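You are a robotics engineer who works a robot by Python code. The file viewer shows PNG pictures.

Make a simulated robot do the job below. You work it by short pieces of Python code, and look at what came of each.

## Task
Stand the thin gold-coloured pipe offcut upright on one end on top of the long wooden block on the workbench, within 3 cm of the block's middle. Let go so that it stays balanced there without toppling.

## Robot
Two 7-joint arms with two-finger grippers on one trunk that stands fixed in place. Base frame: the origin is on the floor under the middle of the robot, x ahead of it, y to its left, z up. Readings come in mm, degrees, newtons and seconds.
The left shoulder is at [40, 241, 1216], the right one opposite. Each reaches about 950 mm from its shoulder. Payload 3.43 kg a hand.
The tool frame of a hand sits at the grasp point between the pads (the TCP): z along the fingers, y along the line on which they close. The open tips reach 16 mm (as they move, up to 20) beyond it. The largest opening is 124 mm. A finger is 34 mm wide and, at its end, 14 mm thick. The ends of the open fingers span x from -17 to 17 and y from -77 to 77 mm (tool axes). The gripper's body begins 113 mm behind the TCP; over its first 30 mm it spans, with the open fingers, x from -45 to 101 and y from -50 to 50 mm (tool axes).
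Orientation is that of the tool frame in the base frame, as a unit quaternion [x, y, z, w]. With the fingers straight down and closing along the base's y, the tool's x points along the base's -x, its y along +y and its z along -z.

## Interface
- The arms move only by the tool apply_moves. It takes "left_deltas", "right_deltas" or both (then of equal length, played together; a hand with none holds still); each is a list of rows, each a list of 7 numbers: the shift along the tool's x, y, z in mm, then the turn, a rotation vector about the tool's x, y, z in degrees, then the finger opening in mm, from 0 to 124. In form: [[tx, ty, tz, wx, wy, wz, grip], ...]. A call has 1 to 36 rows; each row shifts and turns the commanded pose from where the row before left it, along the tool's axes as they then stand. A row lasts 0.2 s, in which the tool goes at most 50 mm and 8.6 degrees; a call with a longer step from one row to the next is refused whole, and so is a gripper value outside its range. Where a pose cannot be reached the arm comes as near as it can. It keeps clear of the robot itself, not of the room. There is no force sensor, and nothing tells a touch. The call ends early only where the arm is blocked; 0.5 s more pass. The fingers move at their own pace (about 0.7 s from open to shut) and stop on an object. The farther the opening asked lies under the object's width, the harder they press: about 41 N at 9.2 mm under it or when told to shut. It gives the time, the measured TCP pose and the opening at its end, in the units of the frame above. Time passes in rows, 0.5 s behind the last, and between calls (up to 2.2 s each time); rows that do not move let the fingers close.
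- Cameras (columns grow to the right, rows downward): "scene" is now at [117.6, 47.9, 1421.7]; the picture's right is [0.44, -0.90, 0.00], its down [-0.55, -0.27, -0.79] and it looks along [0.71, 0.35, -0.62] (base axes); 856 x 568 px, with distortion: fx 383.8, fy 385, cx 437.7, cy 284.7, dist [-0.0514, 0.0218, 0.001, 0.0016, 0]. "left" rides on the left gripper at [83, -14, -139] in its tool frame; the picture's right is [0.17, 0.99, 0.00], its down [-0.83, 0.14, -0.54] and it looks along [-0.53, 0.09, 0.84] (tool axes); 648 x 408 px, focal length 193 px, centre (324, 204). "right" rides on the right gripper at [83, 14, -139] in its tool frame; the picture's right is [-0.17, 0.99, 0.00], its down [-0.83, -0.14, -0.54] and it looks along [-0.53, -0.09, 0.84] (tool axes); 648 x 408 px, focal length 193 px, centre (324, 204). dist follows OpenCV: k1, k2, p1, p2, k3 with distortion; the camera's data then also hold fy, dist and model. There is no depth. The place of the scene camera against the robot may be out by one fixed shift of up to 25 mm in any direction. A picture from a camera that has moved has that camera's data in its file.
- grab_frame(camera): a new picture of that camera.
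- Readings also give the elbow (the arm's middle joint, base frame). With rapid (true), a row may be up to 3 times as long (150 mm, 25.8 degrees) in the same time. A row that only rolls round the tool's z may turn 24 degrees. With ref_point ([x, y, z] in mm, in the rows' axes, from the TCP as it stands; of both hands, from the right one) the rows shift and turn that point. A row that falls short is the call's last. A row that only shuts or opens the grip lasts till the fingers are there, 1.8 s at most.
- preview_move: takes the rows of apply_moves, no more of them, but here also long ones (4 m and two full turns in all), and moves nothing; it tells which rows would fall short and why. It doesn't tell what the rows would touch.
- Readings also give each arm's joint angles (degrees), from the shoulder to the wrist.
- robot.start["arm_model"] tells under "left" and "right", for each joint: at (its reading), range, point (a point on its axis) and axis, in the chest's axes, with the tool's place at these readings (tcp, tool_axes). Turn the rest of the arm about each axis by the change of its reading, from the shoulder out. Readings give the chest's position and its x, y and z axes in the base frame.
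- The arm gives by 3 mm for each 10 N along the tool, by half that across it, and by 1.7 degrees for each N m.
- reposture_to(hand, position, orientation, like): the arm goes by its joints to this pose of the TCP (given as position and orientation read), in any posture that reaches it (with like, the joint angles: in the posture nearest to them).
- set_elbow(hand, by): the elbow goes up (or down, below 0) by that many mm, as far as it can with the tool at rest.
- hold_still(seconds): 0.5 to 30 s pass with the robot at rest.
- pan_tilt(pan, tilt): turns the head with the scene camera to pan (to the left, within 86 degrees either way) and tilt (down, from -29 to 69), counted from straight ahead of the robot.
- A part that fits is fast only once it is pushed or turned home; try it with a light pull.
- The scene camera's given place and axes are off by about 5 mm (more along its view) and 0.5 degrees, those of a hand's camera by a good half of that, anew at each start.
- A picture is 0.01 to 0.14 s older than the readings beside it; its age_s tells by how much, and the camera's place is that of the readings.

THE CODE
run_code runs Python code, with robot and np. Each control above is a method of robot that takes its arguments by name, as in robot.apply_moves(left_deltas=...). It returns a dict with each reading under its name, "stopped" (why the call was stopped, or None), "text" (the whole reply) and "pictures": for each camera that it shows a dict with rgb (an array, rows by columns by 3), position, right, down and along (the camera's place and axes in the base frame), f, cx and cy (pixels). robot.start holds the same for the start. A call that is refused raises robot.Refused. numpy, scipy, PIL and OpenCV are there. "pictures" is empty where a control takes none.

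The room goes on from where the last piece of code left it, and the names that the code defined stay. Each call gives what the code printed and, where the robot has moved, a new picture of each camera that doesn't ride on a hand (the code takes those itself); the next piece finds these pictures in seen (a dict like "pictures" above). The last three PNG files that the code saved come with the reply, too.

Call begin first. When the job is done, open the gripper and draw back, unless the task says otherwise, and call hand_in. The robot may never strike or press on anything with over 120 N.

Request:
begin()

```text
The code runs in /workdir/runs/start0.
t: 0.0
left_position: [397.3, 290.2, 1113.1]
left_orientation: [-0.162, 0.987, -0.001, 0.0]
left_width: 123.9
left_joint angles: [99.9, 63.9, -75.9, 123.4, -123.7, 135.4, -149.5]
left_elbow: [223.9, 556.3, 1256.4]
right_position: [351.4, -531.4, 1139.3]
right_orientation: [0.0, 1.0, -0.001, 0.0]
right_width: 124.2
right_joint angles: [104.0, -10.0, 75.5, 109.0, 26.8, 125.8, 33.1]
right_elbow: [392.5, -206.2, 1311.8]
chest position: [-0.2, -0.1, 1214.8]
chest axes: [[1.0, 0.0, 0.0], [0.0, 1.0, 0.0], [0.0, 0.0, 1.0]]
head pan, tilt: [26.1, 38.1]
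at 0 s; pictures: scene
```

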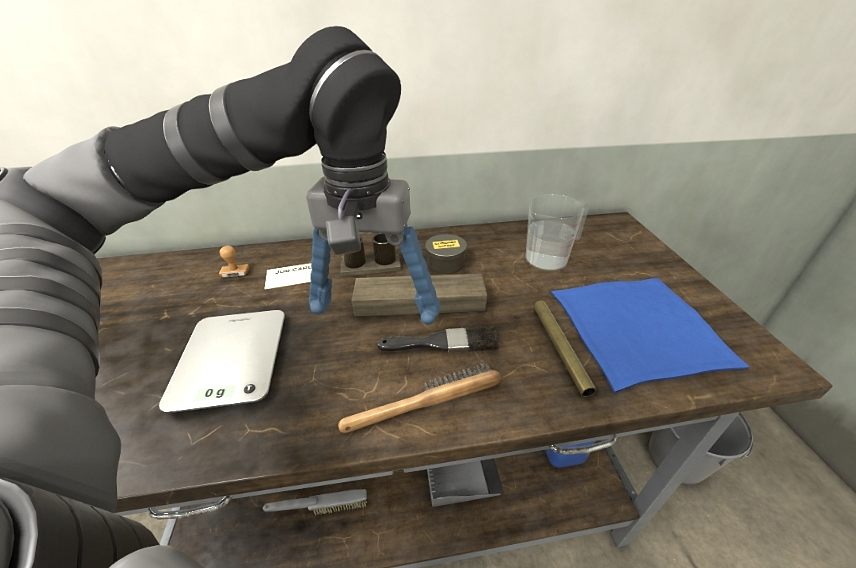

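```python
import json
from PIL import Image
s=robot.start
print(s.keys())
print(json.dumps(s['arm_model'],default=lambda o:o.tolist())[:4000])
for k,v in s['pictures'].items(): print(k,{a:b for a,b in v.items() if a!='rgb'})
L=robot.grab_frame(camera='left'); R=robot.grab_frame(camera='right')
print(L['text'])
print({a:b for a,b in L['pictures']['left'].items() if a!='rgb'})
Image.fromarray(L['pictures']['left']['rgb']).resize((1296,816),Image.LANCZOS).save('l.png')
Image.fromarray(R['pictures']['right']['rgb']).save('r.png')
Image.fromarray(s['pictures']['scene']['rgb'][170:440,320:700]).resize((1520,1080),Image.LANCZOS).save('s.png')
```

```text
dict_keys(['stopped', 'text', 't', 'left_position', 'left_orientation', 'left_width', 'left_joint angles', 'left_elbow', 'right_position', 'right_orientation', 'right_width', 'right_joint angles', 'right_elbow', 'chest position', 'chest axes', 'head pan, tilt', 'pictures', 'arm_model'])
{"left": {"at": [99.91, 63.94, -75.85, 123.4, -123.73, 135.39, -149.49], "range": [[-66.0, 170.0], [-23.0, 147.0], [-147.0, 147.0], [2.0, 144.0], [-164.0, 164.0], [-164.0, 164.0], [-172.0, 172.0]], "point": [[40.0, 168.3, 0.0], [40.0, 241.2, 0.0], [87.6, 340.0, 8.3], [224.0, 557.0, 39.9], [296.5, 482.6, 78.9], [396.7, 290.2, 143.3], [396.7, 290.1, 88.3]], "axis": [[0.0, -1.0, 0.0], [-0.1722, 0.0, 0.9851], [-0.4327, -0.8983, -0.0756], [0.3832, -0.1074, -0.9174], [-0.443, 0.8502, -0.2846], [0.1778, 0.8481, 0.4992], [0.0002, 0.0011, 1.0]], "slides": [false, false, false, false, false, false, false], "tcp": [396.7, 289.9, -101.7], "tool_axes": [[-0.9474, -0.3201, 0.0005], [-0.3201, 0.9474, -0.001], [-0.0002, -0.0011, -1.0]]}, "right": {"at": [104.02, -10.0, 75.54, 108.97, 26.8, 125.83, 33.06], "range": [[-66.0, 170.0], [-23.0, 147.0], [-147.0, 147.0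], [2.0, 144.0], [-164.0, 164.0], [-164.0, 164.0], [-172.0, 172.0]], "point": [[40.0, -168.4, 0.0], [40.0, -241.3, 0.0], [145.0, -222.2, 26.2], [393.2, -207.5, 96.3], [399.7, -314.0, 126.4], [351.4, -530.8, 169.4], [351.4, -530.9, 114.4]], "axis": [[0.0, -1.0, 0.0], [0.2423, 0.0, -0.9702], [0.9555, 0.1736, 0.2387], [0.2767, -0.2459, -0.9289], [-0.2135, -0.9583, 0.1901], [0.4729, -0.7263, -0.4989], [0.0005, -0.0015, -1.0]], "slides": [false, false, false, false, false, false, false], "tcp": [351.5, -531.2, -75.6], "tool_axes": [[-1.0, -0.0004, -0.0005], [-0.0004, 1.0, -0.0015], [0.0005, -0.0015, -1.0]]}}
scene {'position': array([ 117.6,   47.9, 1421.7]), 'right': array([ 0.4402, -0.8979,  0.    ]), 'down': array([-0.5542, -0.2717, -0.7868]), 'along': array([ 0.7064,  0.3464, -0.6172]), 'f': 383.8, 'cx': 437.7, 'cy': 284.7, 'fy': 385.0, 'dist': array([-0.0514,  0.0218,  0.001 ,  0.0016,  0.    ]), 'model': 'radial', 'age_s': 0.026}
right {'position': array([ 267.8, -515.6, 1278.3]), 'right': array([ 0.166 ,  0.9861, -0.0014]), 'down': array([ 0.8299, -0.1389,  0.5404]), 'along': array([ 0.5327, -0.0908, -0.8414]), 'f': 192.8, 'cx': 324.0, 'cy': 204.0, 'age_s': 0.03}
left {'position': array([ 322.6,  250.6, 1253. ]), 'right': array([-0.473 ,  0.8811, -0.0015]), 'down': array([0.7411, 0.3988, 0.5401]), 'along': array([ 0.4765,  0.2544, -0.8415]), 'f': 192.8, 'cx': 324.0, 'cy': 204.0, 'age_s': 0.017}
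taken
{'position': array([ 322.6,  250.6, 1253. ]), 'right': array([-0.473 ,  0.8811, -0.0015]), 'down': array([0.7411, 0.3988, 0.5401]), 'along': array([ 0.4765,  0.2544, -0.8415]), 'f': 192.8, 'cx': 324.0, 'cy': 204.0, 'age_s': 0.017}
at 0 s; pictures: l.png, r.png, s.png
```

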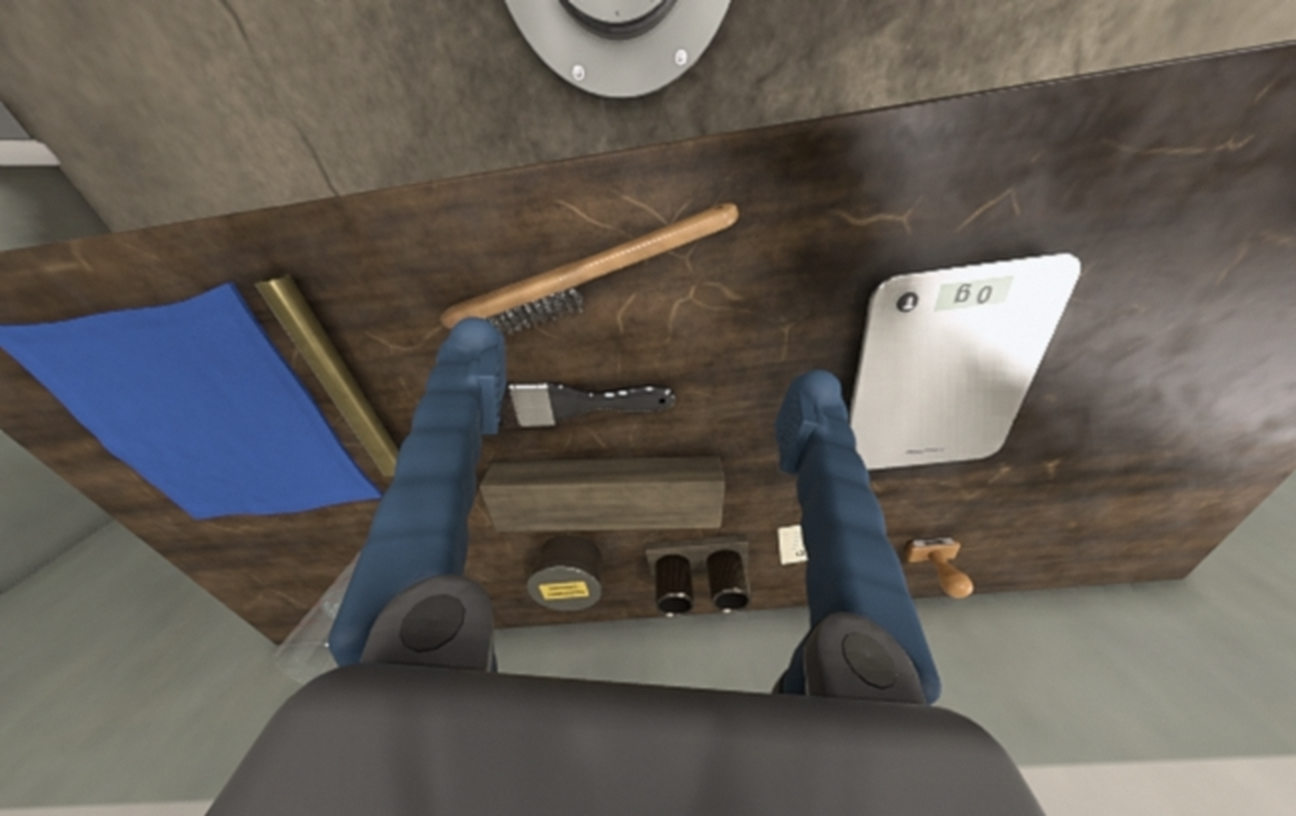

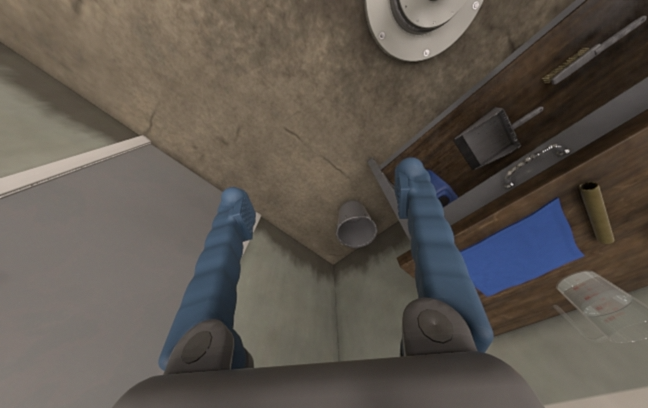

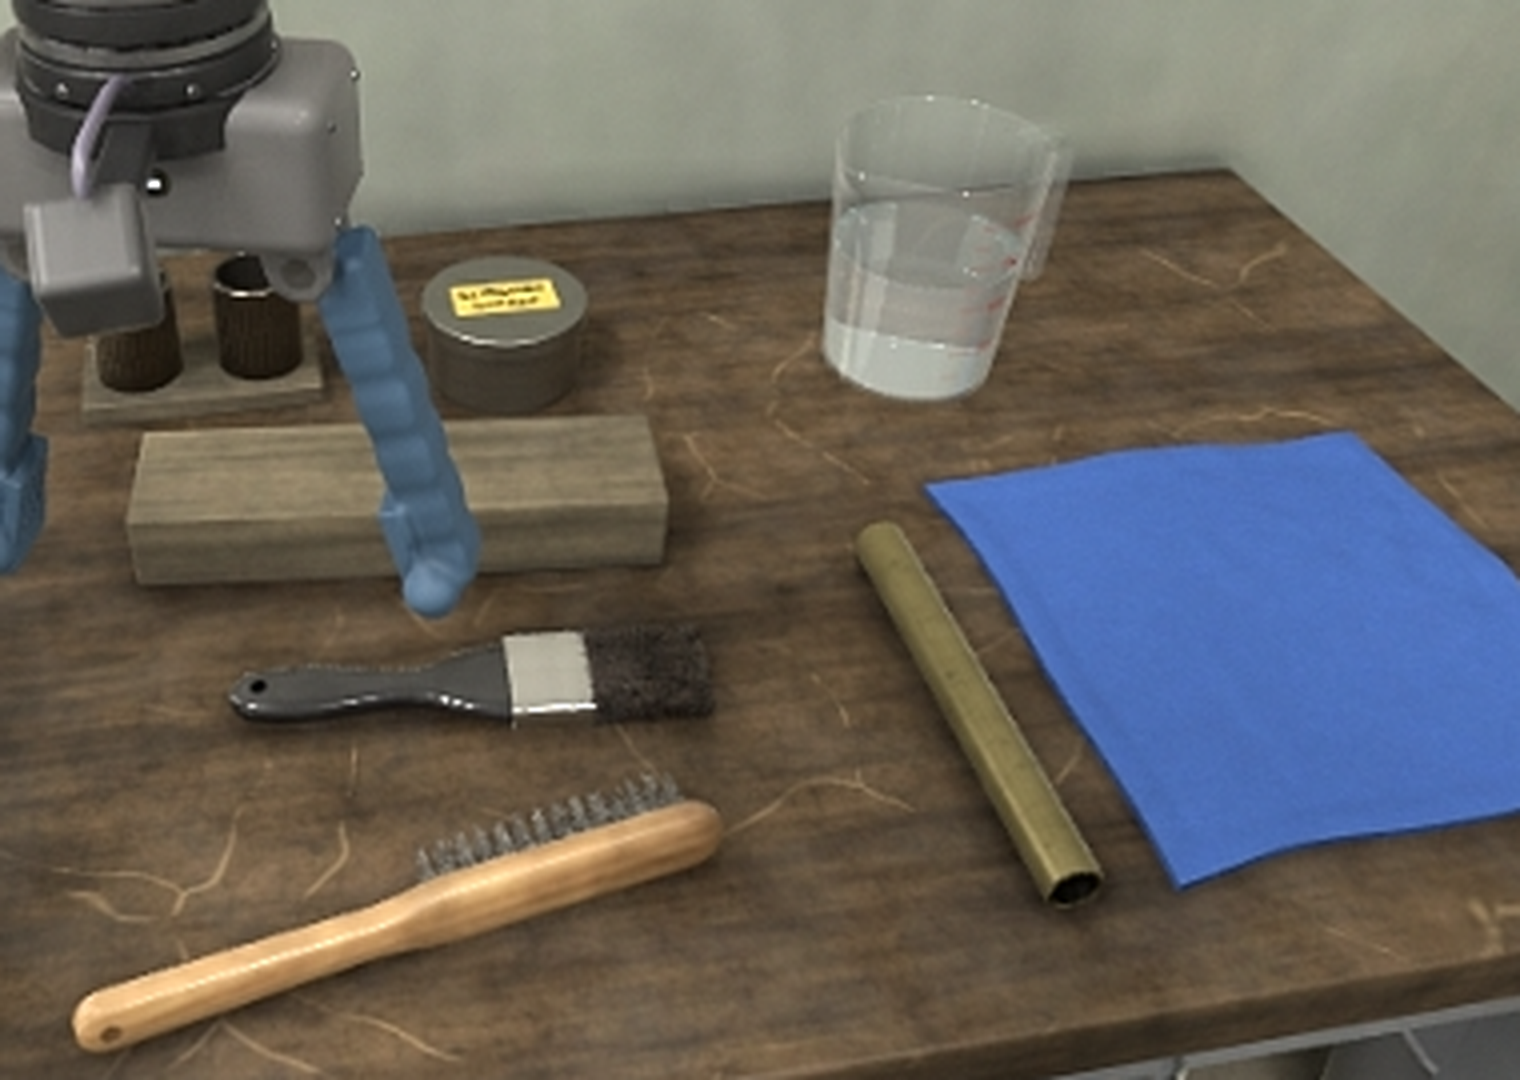

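```python
import cv2
from scipy.spatial.transform import Rotation as Rot
np.set_printoptions(precision=2,suppress=True)
def ray(c,u,v):
    if 'dist' in c:
        K=np.array([[c['f'],0,c['cx']],[0,c['fy'],c['cy']],[0,0,1]])
        x,y=cv2.undistortPoints(np.array([[[u,v]]],float),K,np.array(c['dist']))[0,0]
    else: x,y=(u-c['cx'])/c['f'],(v-c['cy'])/c['f']
    d=np.array(c['along'])+x*np.array(c['right'])+y*np.array(c['down'])
    return np.array(c['position'],float),d/np.linalg.norm(d)
def proj(c,P):
    P=np.atleast_2d(P)-c['position']
    Q=np.stack([P@c['right'],P@c['down'],P@c['along']],1)
    K=np.array([[c['f'],0,c['cx']],[0,c.get('fy',c['f']),c['cy']],[0,0,1]])
    return cv2.projectPoints(Q,np.zeros(3),np.zeros(3),K,np.array(c.get('dist',np.zeros(5))))[0][:,0]
def onz(c,u,v,z):
    o,d=ray(c,u,v); return o+d*(z-o[2])/d[2]
def tri(*obs):
    A=np.zeros((3,3));b=np.zeros(3);rs=[ray(*o) for o in obs]
    for o,d in rs:
        M=np.eye(3)-np.outer(d,d);A+=M;b+=M@o
    p=np.linalg.solve(A,b)
    return p,np.array([np.linalg.norm(np.cross(p-o,d)) for o,d in rs])
def crop(c,x0,y0,x1,y1,k,name):
    im=Image.fromarray(c['rgb'][y0:y1,x0:x1]).resize(((x1-x0)*k,(y1-y0)*k),Image.BICUBIC); im.save(name)
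S0=s['pictures']['scene'];L0=L['pictures']['left'];R0=R['pictures']['right']
def sc(u,v): return (S0,320+u/4-.5,170+v/4-.5)
def lc(u,v): return (L0,u/2-.5,v/2-.5)
print('pipe near',tri(sc(1075,886),lc(274,283),(R0,589,186)))
print('cloth corners',tri(sc(1178,888),lc(232,283)),tri(sc(924,486),lc(382,497)))
print('brush hole',tri(sc(258,687),lc(664,399)))
print('block',tri(sc(143,434),lc(721,526)),tri(sc(645,416),lc(496,529)),tri(sc(126,521),lc(724,480)),tri(sc(668,492),lc(480,487)))
print('block bottom',tri(sc(138,584),lc(720,457)),tri(sc(662,562),lc(492,464)))
crop(L0,110,110,390,320,5,'l.png')
```

```text
pipe near (array([551.15,   2.85, 916.21]), array([6.96, 4.86, 5.68]))
cloth corners (array([588.62, -43.27, 895.18]), array([2.84, 2.84])) (array([824.84, 114.01, 882.91]), array([0.04, 0.04]))
brush hole (array([508.67, 358.81, 903.43]), array([8.6, 8.6]))
block (array([636.81, 515.24, 911.84]), array([9.08, 9.08])) (array([779.15, 265.38, 911.04]), array([1.06, 1.06])) (array([541.71, 449.68, 947.08]), array([7.92, 7.92])) (array([707.54, 226.9 , 919.87]), array([3.51, 3.51]))
block bottom (array([548.82, 457.28, 897.23]), array([8.93, 8.93])) (array([710.66, 226.72, 872.21]), array([1.28, 1.28]))
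at 0 s; pictures: l.png
```

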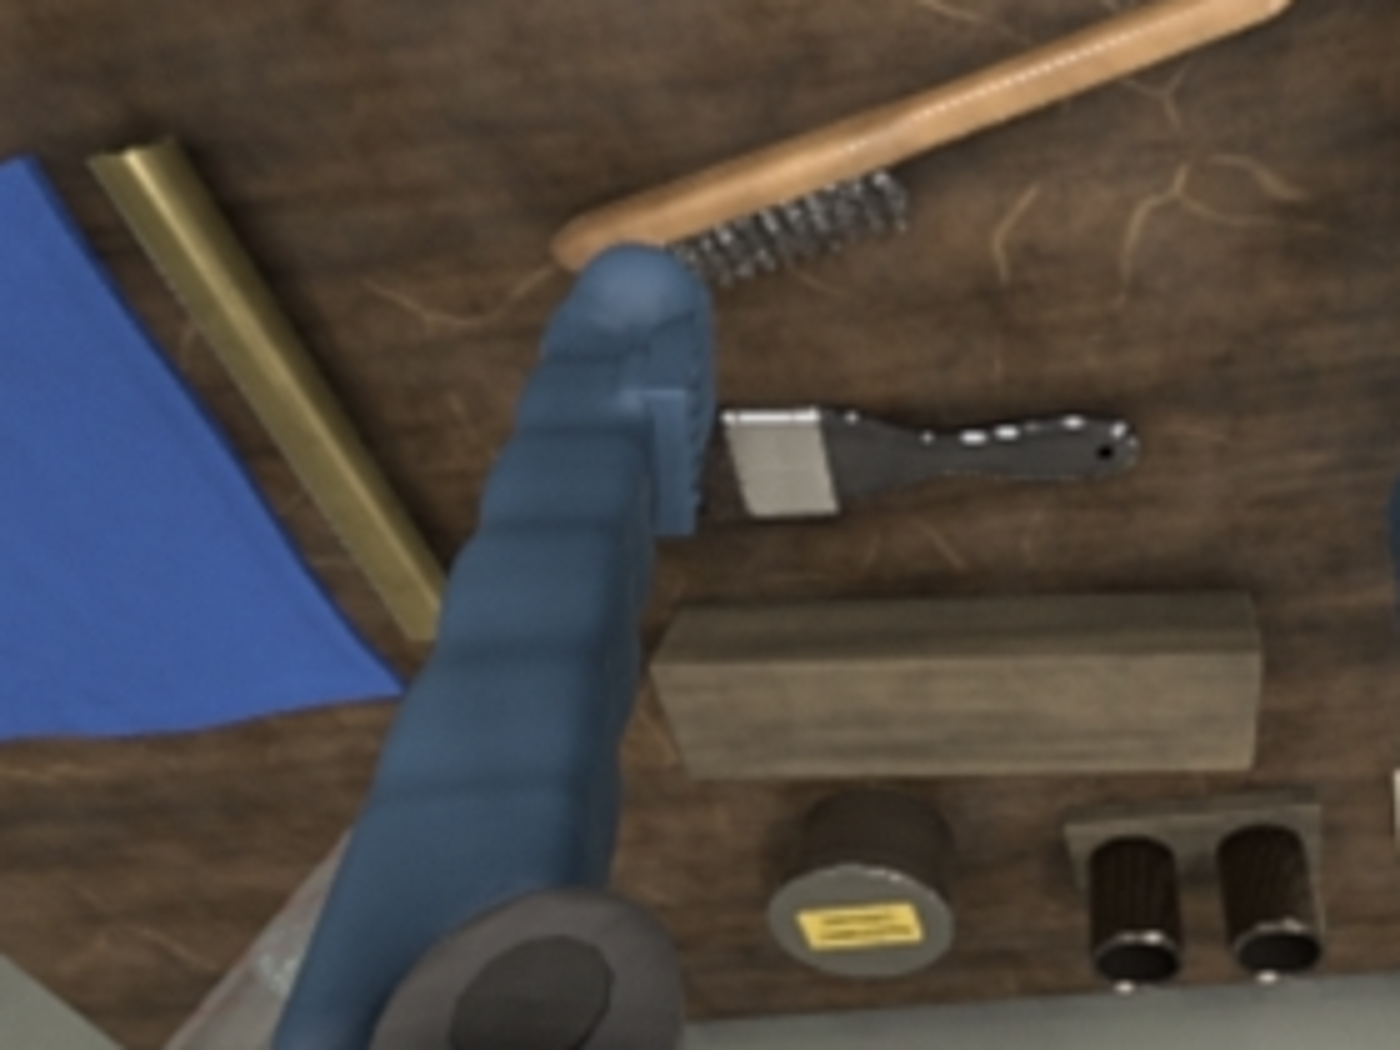

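```python
state={k:v for k,v in s.items()}
def upd(r):
    for k,v in r.items():
        if k.startswith('left_') or k.startswith('right_'): state[k]=v
    return r
def pose(h='left'):
    return np.array(state[h+'_position'],float),Rot.from_quat(state[h+'_orientation'])
def mkrows(p0,r0,p1,r1,grip,step=30,astep=6,ease=False):
    p1=np.array(p1,float)
    rv=(r0.inv()*r1).as_rotvec()
    n=max(1,int(np.ceil(max(np.linalg.norm(p1-p0)/step,np.degrees(np.linalg.norm(rv))/astep))))
    if ease:
        n=int(np.ceil(n*1.6))+1; ts=(1-np.cos(np.linspace(0,np.pi,n+1)))/2
    else: ts=np.linspace(0,1,n+1)
    rows=[]
    for a,b in zip(ts[:-1],ts[1:]):
        ra=r0*Rot.from_rotvec(rv*a)
        rows.append([*ra.inv().apply((p1-p0)*(b-a)),*np.degrees(rv*(b-a)),grip])
    return [[float(x) for x in r] for r in rows]
def show(h='left'):
    p,r=pose(h); M=r.as_matrix()
    print(h,p,'x',M[:,0].round(3).tolist(),'z',M[:,2].round(3).tolist(),'w',state[h+'_width'],'q',state[h+'_joint angles'],'elbow',state[h+'_elbow'])
def go(p1,r1=None,grip=124,h='left',step=30,astep=6,ease=False):
    p0,r0=pose(h)
    if r1 is None: r1=r0
    rows=mkrows(p0,r0,p1,r1,grip,step,astep,ease)
    for i in range(0,len(rows),36):
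        r=upd(robot.apply_moves(**{h+'_deltas':rows[i:i+36]}))
        if r['stopped']: print('STOPPED',r['stopped'],r['text']); break
    show(h); return r
def RR(yaw,pitch=0,flip=False):
    # fingers down, pitched forward by pitch toward heading yaw; flip: camera on far/top side
    r=Rot.from_euler('z',yaw,degrees=True)*Rot.from_euler('y',180-pitch,degrees=True)
    return r*Rot.from_euler('z',180,degrees=True) if flip else r
def prev(wps,h='left',grip=124):
    p0,r0=pose(h);rows=[]
    for p1,r1 in wps:
        p1=np.array(p1,float)
        rows.append([float(x) for x in [*r0.inv().apply(p1-p0),*(r0.inv()*r1).as_rotvec(degrees=True),grip]]);p0,r0=p1,r1
    print(robot.preview_move(**{h+'_deltas':rows})['text'])
views=[]
def snap(h='left',name=None,k=2):
    c=robot.grab_frame(camera=h)['pictures'][h]
    c['pose']=pose(h) if h!='scene' else None; c['h']=h
    views.append(c)
    if name: Image.fromarray(c['rgb']).resize((c['rgb'].shape[1]*k,c['rgb'].shape[0]*k),Image.BICUBIC).save(name)
    print('view',len(views)-1)
    return c
L0['pose']=pose();L0['h']='left';views.append(L0)
print(RR(0).as_matrix(),RR(0,90,True).as_matrix())
prev([([580,330,1100],RR(30)),([580,30,1100],RR(30))])
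go([590,320,1090],RR(30));snap(name='a.png')
go([580,20,1090],RR(30));snap(name='b.png')
```

```text
[[-1.  0.  0.]
 [ 0.  1.  0.]
 [-0.  0. -1.]] [[-0. -0.  1.]
 [ 0. -1.  0.]
 [ 1.  0.  0.]]
every row is in reach
left [ 587.7  316.2 1090.1] x [-0.866, -0.5, 0.003] z [-0.004, 0.001, -1.0] w 123.9 q [98.5, 46.4, -84.0, 82.3, -132.2, 129.4, -159.8] elbow [310.7, 485.5, 1260.5]
view 1
left [ 580.4   22.1 1090.7] x [-0.863, -0.506, 0.001] z [-0.003, 0.003, -1.0] w 123.9 q [96.4, 13.0, -80.2, 74.1, -133.2, 128.9, -134.1] elbow [403.0, 293.9, 1262.2]
view 2
at 5 s; pictures: scene, a.png, b.png
```

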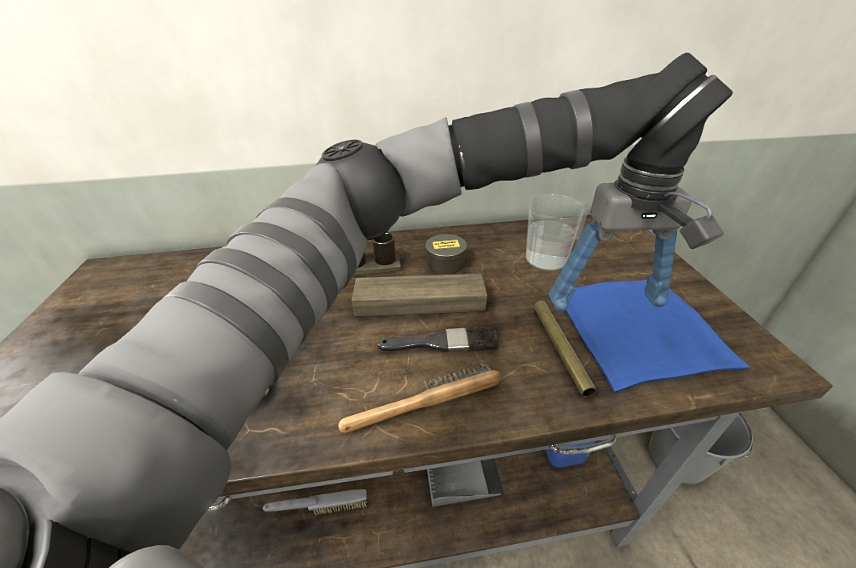

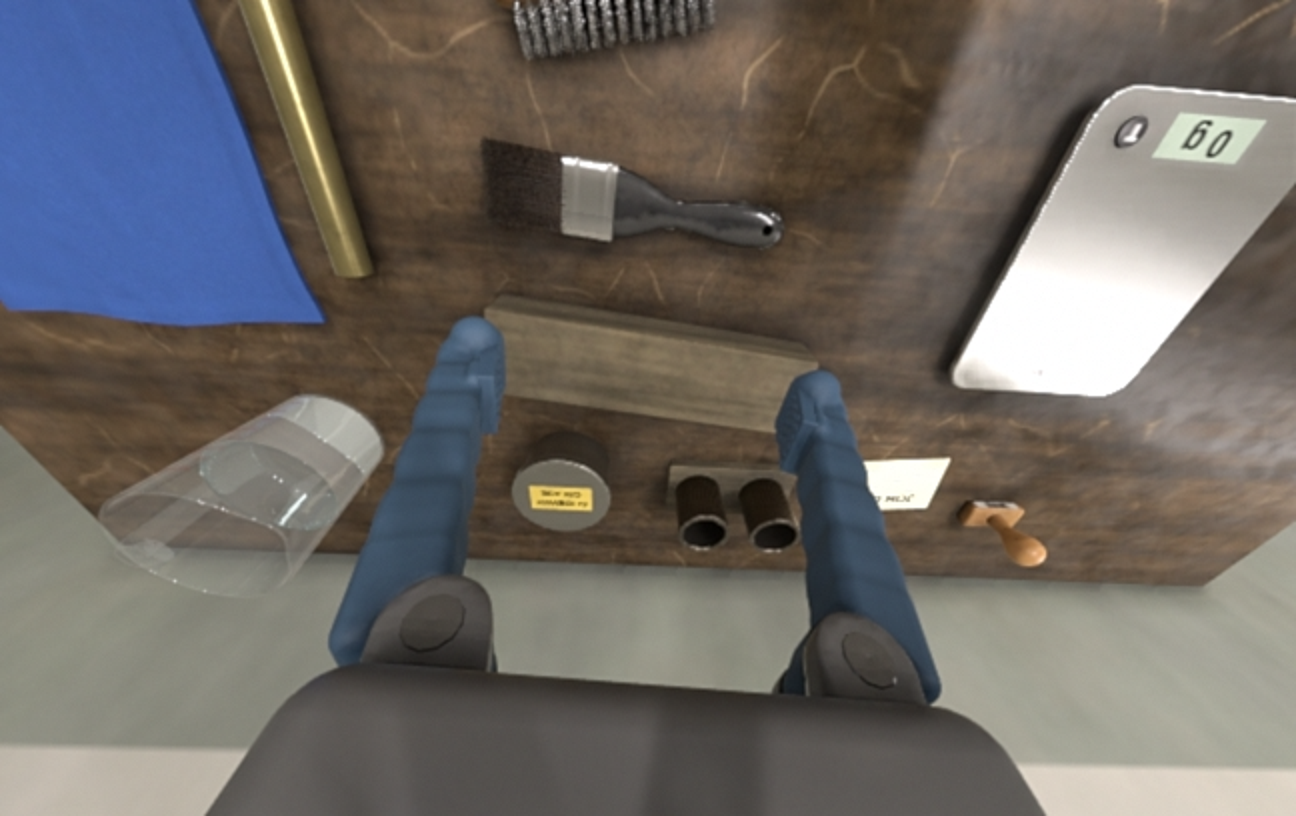

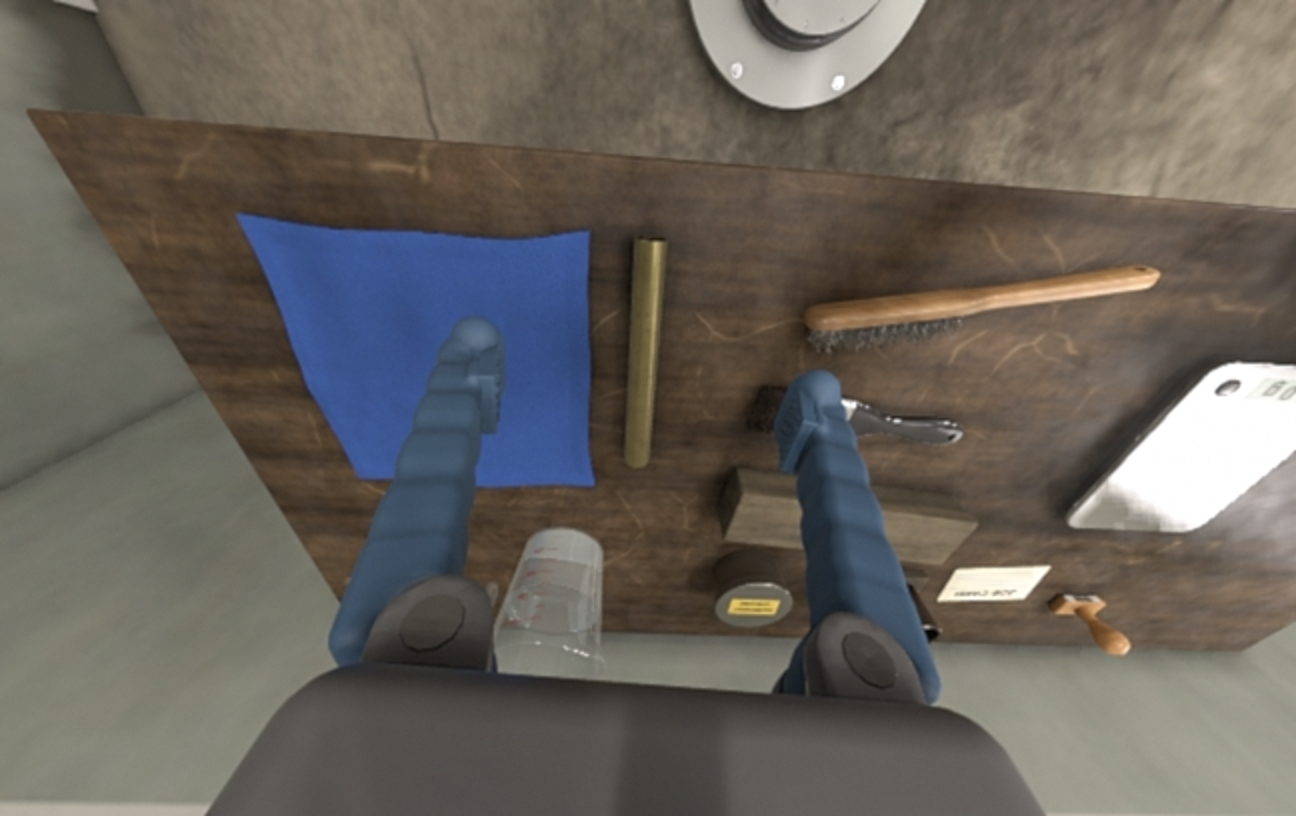

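```python
def V(i,u,v,k=2): return (views[i],u/k-.5,v/k-.5)
print('brush hole',tri(V(0,664,399),V(1,767,230),V(2,951,436)))
print('cloth far',tri(V(0,382,497),V(1,326,322),V(2,595,486)))
print('cloth near',tri(V(0,232,283),V(2,590,231)))
print('pipe near',tri(V(0,274,283),V(2,650,240)))
print('pipe far',tri(V(1,353,273),V(2,637,462)))
print('blk',tri(V(0,480,487),V(1,485,309),V(2,741,492)),tri(V(0,724,482),V(1,818,364),V(2,978,523)),tri(V(0,496,529),V(2,725,541)),tri(V(0,721,526),V(2,941,565)))
print('blk bottom',tri(V(0,492,464),V(1,502,294),V(2,737,467)))
go([640,330,1070],RR(30));snap(name='a.png')
```

```text
brush hole (array([498.39, 361.47, 910.81]), array([0.52, 0.65, 0.26]))
cloth far (array([793.93, 121.89, 904.86]), array([0.74, 0.95, 0.45]))
cloth near (array([579.67, -36.4 , 901.53]), array([0.93, 0.93]))
pipe near (array([554.48,   3.24, 911.02]), array([1.86, 1.86]))
pipe far (array([728.74, 131.01, 915.05]), array([0.23, 0.23]))
blk (array([676.15, 227.91, 940.44]), array([1.99, 0.66, 1.4 ])) (array([541.22, 459.96, 943.75]), array([0.68, 0.49, 1.08])) (array([735.6 , 264.28, 943.82]), array([1.15, 1.15])) (array([603.4 , 497.82, 943.15]), array([0.47, 0.47]))
blk bottom (array([673.16, 228.33, 904.79]), array([1.99, 0.11, 2.04]))
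left [ 643.   329.3 1069.2] x [-0.87, -0.493, -0.004] z [0.007, -0.004, -1.0] w 123.9 q [97.4, 40.1, -86.5, 67.2, -131.0, 123.6, -166.0] elbow [336.3, 451.8, 1255.7]
view 3
at 7 s; pictures: scene, a.png
```

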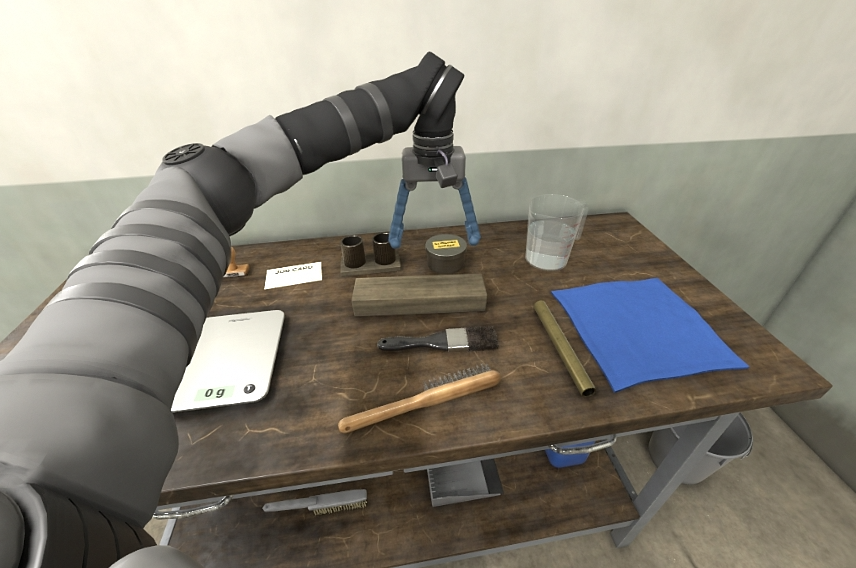

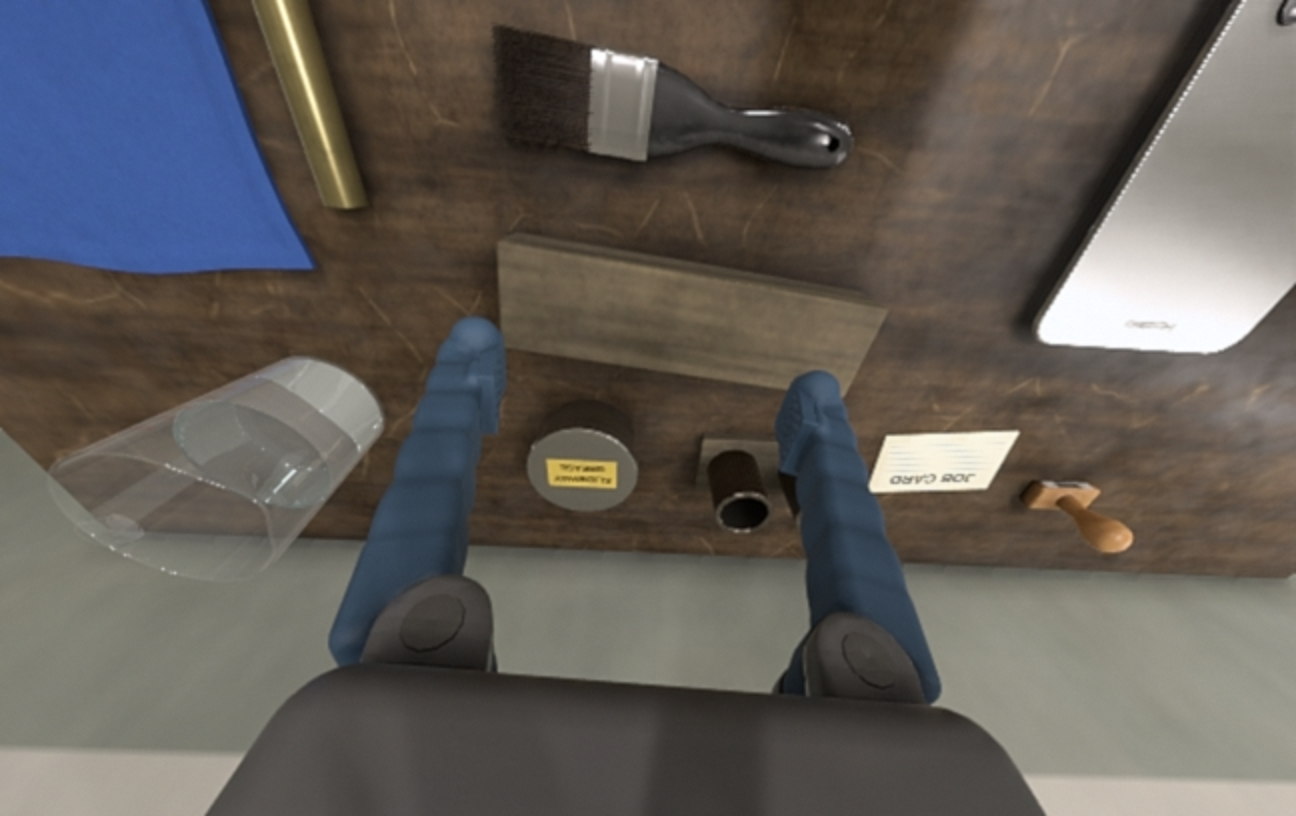

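```python
prev([([620,200,1080],RR(-55)),([620,50,1070],RR(36,0,True)),([640,66,920],RR(36,0,True)),([620,50,1100],RR(36,0,True)),([620,200,1130],RR(33,45,True)),([639,362,1100],RR(30,90,True)),([639,362,1050],RR(30,90,True))])
go([620,200,1080],RR(-55),astep=8)
go([620,50,1060],RR(36,0,True),astep=8);snap(name='a.png')
```

```text
left hand would fall short: row 1, 2, 3, 4, 5, 6, 7 (row 1: joint 7 at its end (1 is at the shoulder); short by 102.0 mm and 66.0 degrees; another posture of the arm reaches the last pose)
left [ 639.1  303.3 1071.4] x [-0.982, -0.189, -0.008] z [0.008, -0.001, -1.0] w 123.9 q [117.2, 35.0, -123.1, 70.3, -94.0, 99.0, -172.4] elbow [328.1, 428.9, 1344.2]
left [ 638.4  303.1 1073.1] x [-0.982, -0.189, -0.006] z [0.006, -0.003, -1.0] w 123.9 q [118.1, 34.6, -124.7, 70.2, -92.3, 98.1, -172.4] elbow [329.0, 429.4, 1348.6]
view 4
at 9 s; pictures: scene, a.png
```

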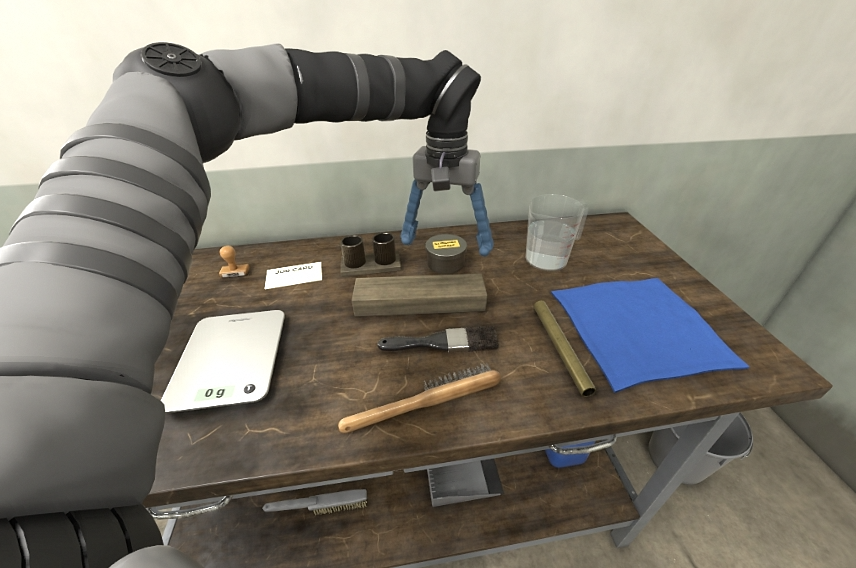

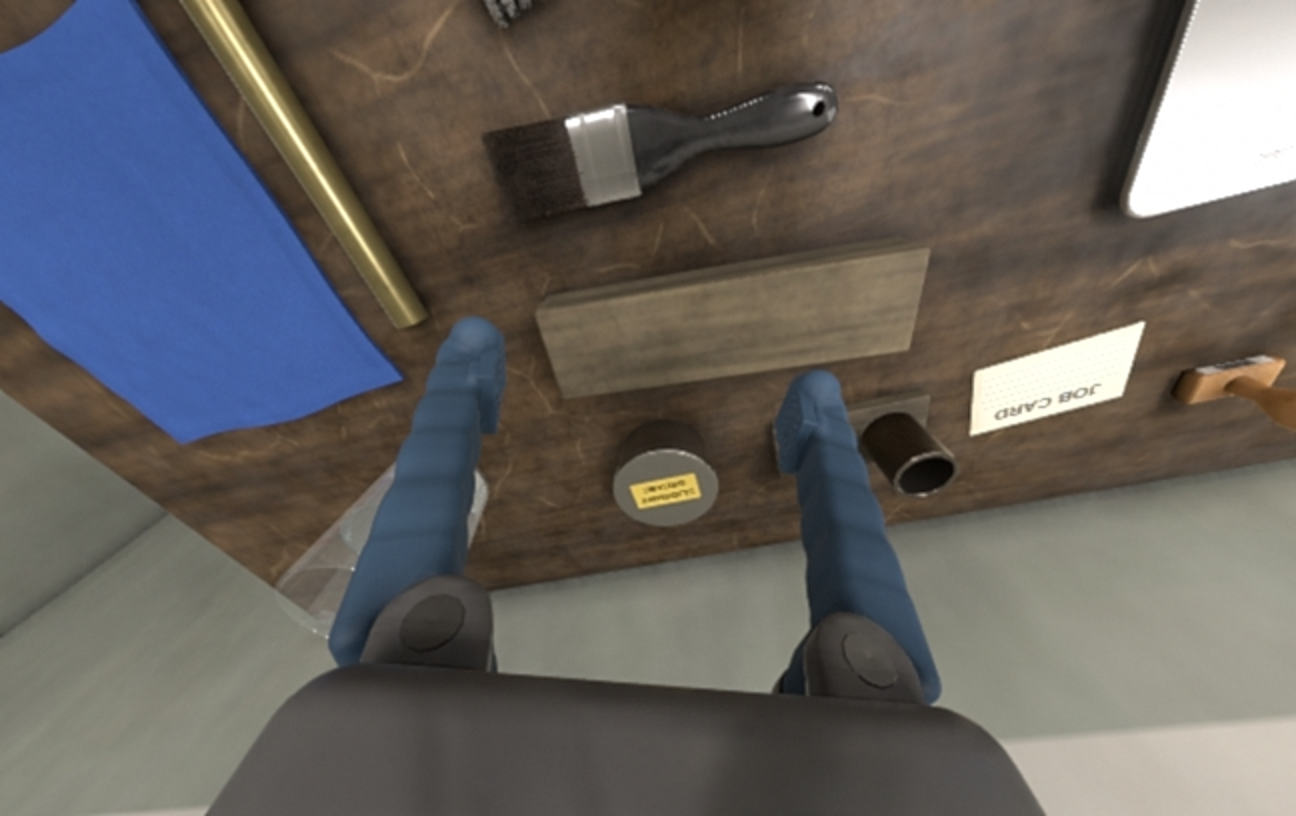

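```python
prev([([620,200,1080],RR(120)),([620,50,1070],RR(36,0,True)),([640,66,920],RR(36,0,True)),([620,50,1100],RR(36,0,True)),([620,200,1130],RR(33,45,True)),([639,362,1100],RR(30,90,True)),([639,362,1050],RR(30,90,True))])
```

```text
left hand would fall short: row 6, 7 (row 6: joint 3, 5 at its end (1 is at the shoulder); short by 78.0 mm and 21.0 degrees; another posture of the arm reaches the last pose)
at 9 s; pictures: scene
```

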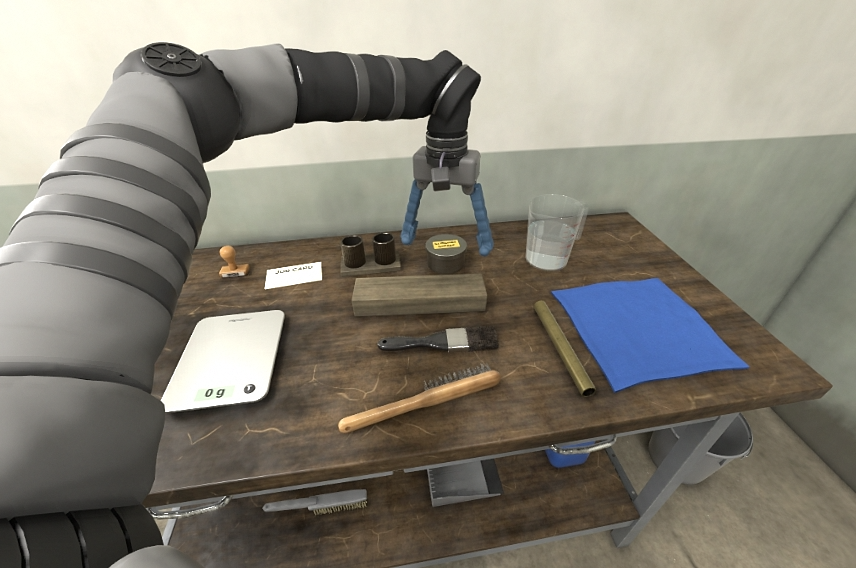

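```python
from scipy.optimize import least_squares
AM=s['arm_model'];CH=np.array(s['chest position'])
def fk(q,h='left'):
    m=AM[h];Rm=np.eye(3);t=np.zeros(3);pts=[]
    for a,p,q0,qi in zip(m['axis'],m['point'],m['at'],q):
        a=np.array(a);p=np.array(p)
        pts.append(Rm@p+t+CH)
        Ri=Rot.from_rotvec(a/np.linalg.norm(a)*np.radians(qi-q0)).as_matrix()
        t=t+Rm@(p-Ri@p);Rm=Rm@Ri
    return Rm@np.array(m['tcp'])+t+CH,Rot.from_matrix(Rm@np.array(m['tool_axes']).T),np.array(pts)
print(fk(state['left_joint angles'])[0],pose()[0])
def ik(p,r,q0,h='left',w=0.02):
    rg=np.array(AM[h]['range']);q0=np.clip(q0,rg[:,0]+3,rg[:,1]-3)
    def f(q):
        a,b,_=fk(q,h);return np.r_[a-p,(b*r.inv()).as_rotvec(degrees=True)*5,w*(q-q0)]
    o=least_squares(f,q0,bounds=(rg[:,0]+2,rg[:,1]-2),max_nfev=60)
    return o.x,np.linalg.norm(o.fun[:6])
def path(wps,q,h='left',n=5):
    p0,r0,_=fk(q,h)
    for p1,r1 in wps:
        p1=np.array(p1,float);em=0
        for t in np.linspace(0,1,n+1)[1:]:
            q,e=ik(p0+(p1-p0)*t,r0*Rot.from_rotvec((r0.inv()*r1).as_rotvec()*t),q,h);em=max(e,em)
        print(p1,q.round(0),round(em,1),'elbow',fk(q,h)[2][3].round(0));p0,r0=p1,r1
    return q
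rng=np.random.default_rng(0)
rg=np.array(AM['left']['range'])
for name,p,r in [('grasp',[640,66,918],RR(36,0,True)),('place30',[639,362,1053],RR(30,90,True)),('place0',[639,362,1053],RR(0,90,True)),('place60',[639,362,1053],RR(60,90,True))]:
    print(name)
    for i in range(10):
        q,e=ik(np.array(p),r,rng.uniform(rg[:,0],rg[:,1]),w=0.003)
        if e<2: print(q.round(0),fk(q)[2][3].round(0))
```

```text
[ 638.24  302.91 1072.78] [ 638.4  303.1 1073.1]
grasp
[ 61.   2. -38.  64. 156. 149.  11.] [ 372.  234. 1056.]
[  72.   11.  -65.   64. -160.  125.   38.] [ 391.  284. 1116.]
place30
[  36.   47.  -51.  117.    0. -102.  -68.] [ 213.  493. 1011.]
[ 19.  29. -23. 117. -16. -83. -97.] [173. 407. 915.]
[  81.   53. -106.  117.  125.  120.   68.] [ 278.  517. 1166.]
[ 37.  47. -51. 117. 117. 102.  48.] [ 214.  494. 1013.]
place0
[ 111.  -16.  145.  119.   39. -114.   76.] [ 383.  156. 1316.]
[-64. 121.  27. 119. -11. -77. -21.] [ 231.  549. 1277.]
[ 111.  -16.  145.  119.   39. -114.   76.] [ 383.  156. 1316.]
[-64. 121.  27. 119. -11. -77. -21.] [ 231.  549. 1277.]
[-64. 121.  27. 119. -11. -77. -21.] [ 231.  549. 1277.]
place60
[ 25. -21.   6.  97.  69.  66.  36.] [213. 113. 917.]
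[ 44.  27. -51.  97.  80. 142.  19.] [290. 386. 987.]
[ 106.   19. -142.   97.  162.  146.   83.] [ 384.  345. 1290.]
[  45.   27.  -52.   97.   11. -142.  -50.] [290. 387. 989.]
[  25.  -20.    5.   97.  -73.  -68. -107.] [214. 120. 914.]
at 9 s; pictures: none, as the robot has not moved
```

```python
for fl in (True,False):
  for q7 in (-120,0,120):
    q,e=ik(np.array([620,50,1070]),RR(36,0,fl),np.array([95,13,-85,70,-20,-128,q7]),w=0.02)
    print(fl,q.round(0),e)
    if e<2:
        path([([640,66,918],RR(36,0,fl)),([620,50,1100],RR(36,0,fl)),([620,200,1130],RR(30,45,fl)),([639,362,1100],RR(20,90,fl)),([639,362,1053],RR(20,90,fl)),([545,328,1053],RR(20,90,fl))],q);break
```

```text
True [  85.  -21.   12.   27.   57. -162.  -57.] 59.48643982936679
True [  88.   11.  -68.   67.  133. -140.  -37.] 0.018431638534862536
[640.  66. 918.] [  71.   11.  -63.   64.  108. -126.  -54.] 0.0 elbow [ 390.  282. 1112.]
[ 620.   50. 1100.] [  92.   11.  -70.   65.  137. -140.  -37.] 0.0 elbow [ 404.  283. 1240.]
[ 620.  200. 1130.] [  88.   33.  -74.  109.  106. -146.  -31.] 0.0 elbow [ 363.  417. 1215.]
[ 639.  362. 1100.] [ 75.  63. -93. 123.  14. -99. -50.] 0.0 elbow [ 228.  552. 1162.]
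[ 639.  362. 1053.] [ 71.  61. -95. 120.   9. -99. -46.] 0.0 elbow [ 232.  547. 1144.]
[ 545.  328. 1053.] [  62.   63.  -93.  136.   12. -118.  -40.] 0.0 elbow [ 210.  554. 1124.]
False [ 127.   -1. -145.   67.  -52.   81. -132.] 0.040437732839929505
[640.  66. 918.] [ 110.    1. -145.   64.  -58.   68. -126.] 0.0 elbow [ 392.  227. 1319.]
[ 620.   50. 1100.] [ 127.    1. -141.   65.  -57.   86. -134.] 0.0 elbow [ 346.  227. 1418.]
[ 620.  200. 1130.] [ 143.   14. -145.  109. -113.   68.  -85.] 0.0 elbow [ 276.  313. 1487.]
[ 639.  362. 1100.] [ 135.   37. -145.  115. -162.   82.  -87.] 135.9 elbow [ 270.  450. 1412.]
[ 639.  362. 1053.] [ 129.   34. -145.  112. -162.   83.  -84.] 151.5 elbow [ 300.  429. 1395.]
[ 545.  328. 1053.] [ 135.   14. -145.  133. -162.  113.  -68.] 156.5 elbow [ 313.  311. 1451.]
at 9 s; pictures: none, as the robot has not moved
```

```python
go([500,230,1180],RR(60))
pt=np.array([520,120,1170.]);rt=RR(36,0,True)
q,e=ik(pt,rt,np.array([88,11,-68,67,133,-140,-37]));print(q,e)
try:
    r=upd(robot.reposture_to(hand='left',position=pt.tolist(),orientation=rt.as_quat().tolist(),like=q.tolist()));print(r['text']);show()
except robot.Refused as ex: print('refused',ex)
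```

```text
left [ 500.3  229.5 1178.4] x [-0.508, -0.862, -0.003] z [0.007, -0.0, -1.0] w 123.9 q [135.1, 41.2, -119.2, 98.6, -92.2, 107.6, -106.4] elbow [257.0, 463.1, 1413.0]
[ 103.8    29.08  -77.34   91.23  156.86 -139.67  -24.62] 0.004908643380001332
t: 18.2
left_position: [518.7, 119.9, 1170.5]
left_orientation: [0.952, 0.307, -0.001, 0.0]
left_width: 123.9
left_joint angles: [105.6, 29.5, -80.1, 91.3, 155.9, -136.1, -27.7]
left_elbow: [357.4, 393.1, 1311.0]
right_position: [351.4, -531.4, 1139.3]
right_orientation: [0.0, 1.0, -0.001, 0.0]
right_width: 124.2
right_joint angles: [104.0, -10.0, 75.5, 109.0, 26.8, 125.8, 33.1]
right_elbow: [393.1, -207.3, 1310.2]
chest position: [-0.2, -0.1, 1214.8]
chest axes: [[1.0, 0.0, 0.0], [0.0, 1.0, 0.0], [0.0, 0.0, 1.0]]
head pan, tilt: [26.1, 38.1]
left [ 518.7  119.9 1170.5] x [0.812, 0.584, -0.002] z [-0.002, -0.001, -1.0] w 123.9 q [105.6, 29.5, -80.1, 91.3, 155.9, -136.1, -27.7] elbow [357.4, 393.1, 1311.0]
at 18 s; pictures: scene
```

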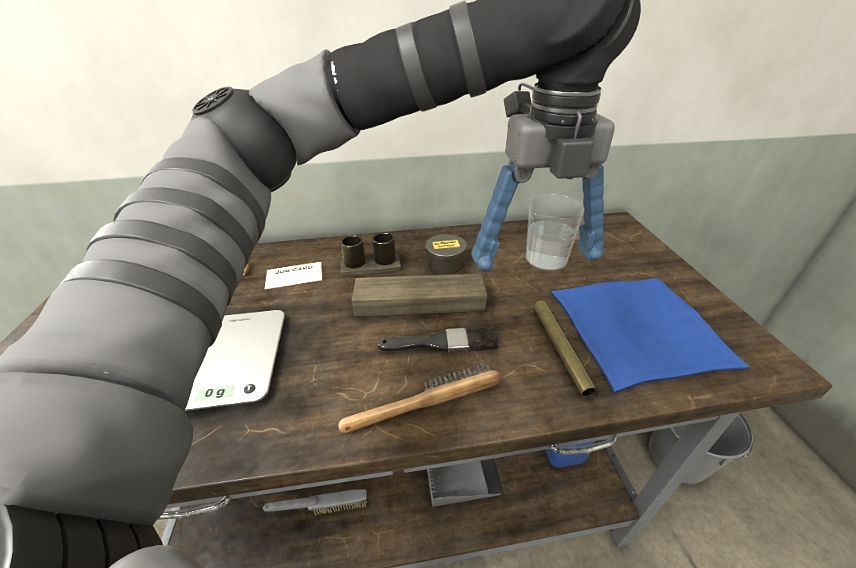

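```python
fl=True
prev([([640,66,1030],RR(36,0,fl)),([640,66,918],RR(36,0,fl)),([620,50,1100],RR(36,0,fl)),([620,200,1130],RR(30,45,fl)),([639,362,1100],RR(20,90,fl)),([639,362,1053],RR(20,90,fl)),([545,328,1053],RR(20,90,fl))])
go([600,120,1040],RR(36,0,True));snap(name='a.png')
go([641,67,1000],RR(36,0,True),grip=70);snap(name='b.png')
```

```text
every row is in reach
left [ 601.5  120.8 1040. ] x [0.805, 0.593, 0.003] z [0.001, 0.003, -1.0] w 123.9 q [85.7, 24.0, -71.9, 79.4, 132.3, -133.6, -40.5] elbow [385.9, 359.8, 1200.7]
view 5
left [639.9  67.1 998.8] x [0.812, 0.584, 0.003] z [0.004, -0.001, -1.0] w 70.3 q [82.0, 12.4, -69.4, 64.3, 120.9, -129.5, -49.0] elbow [402.1, 289.0, 1174.8]
view 6
at 21 s; pictures: scene, a.png, b.png
```

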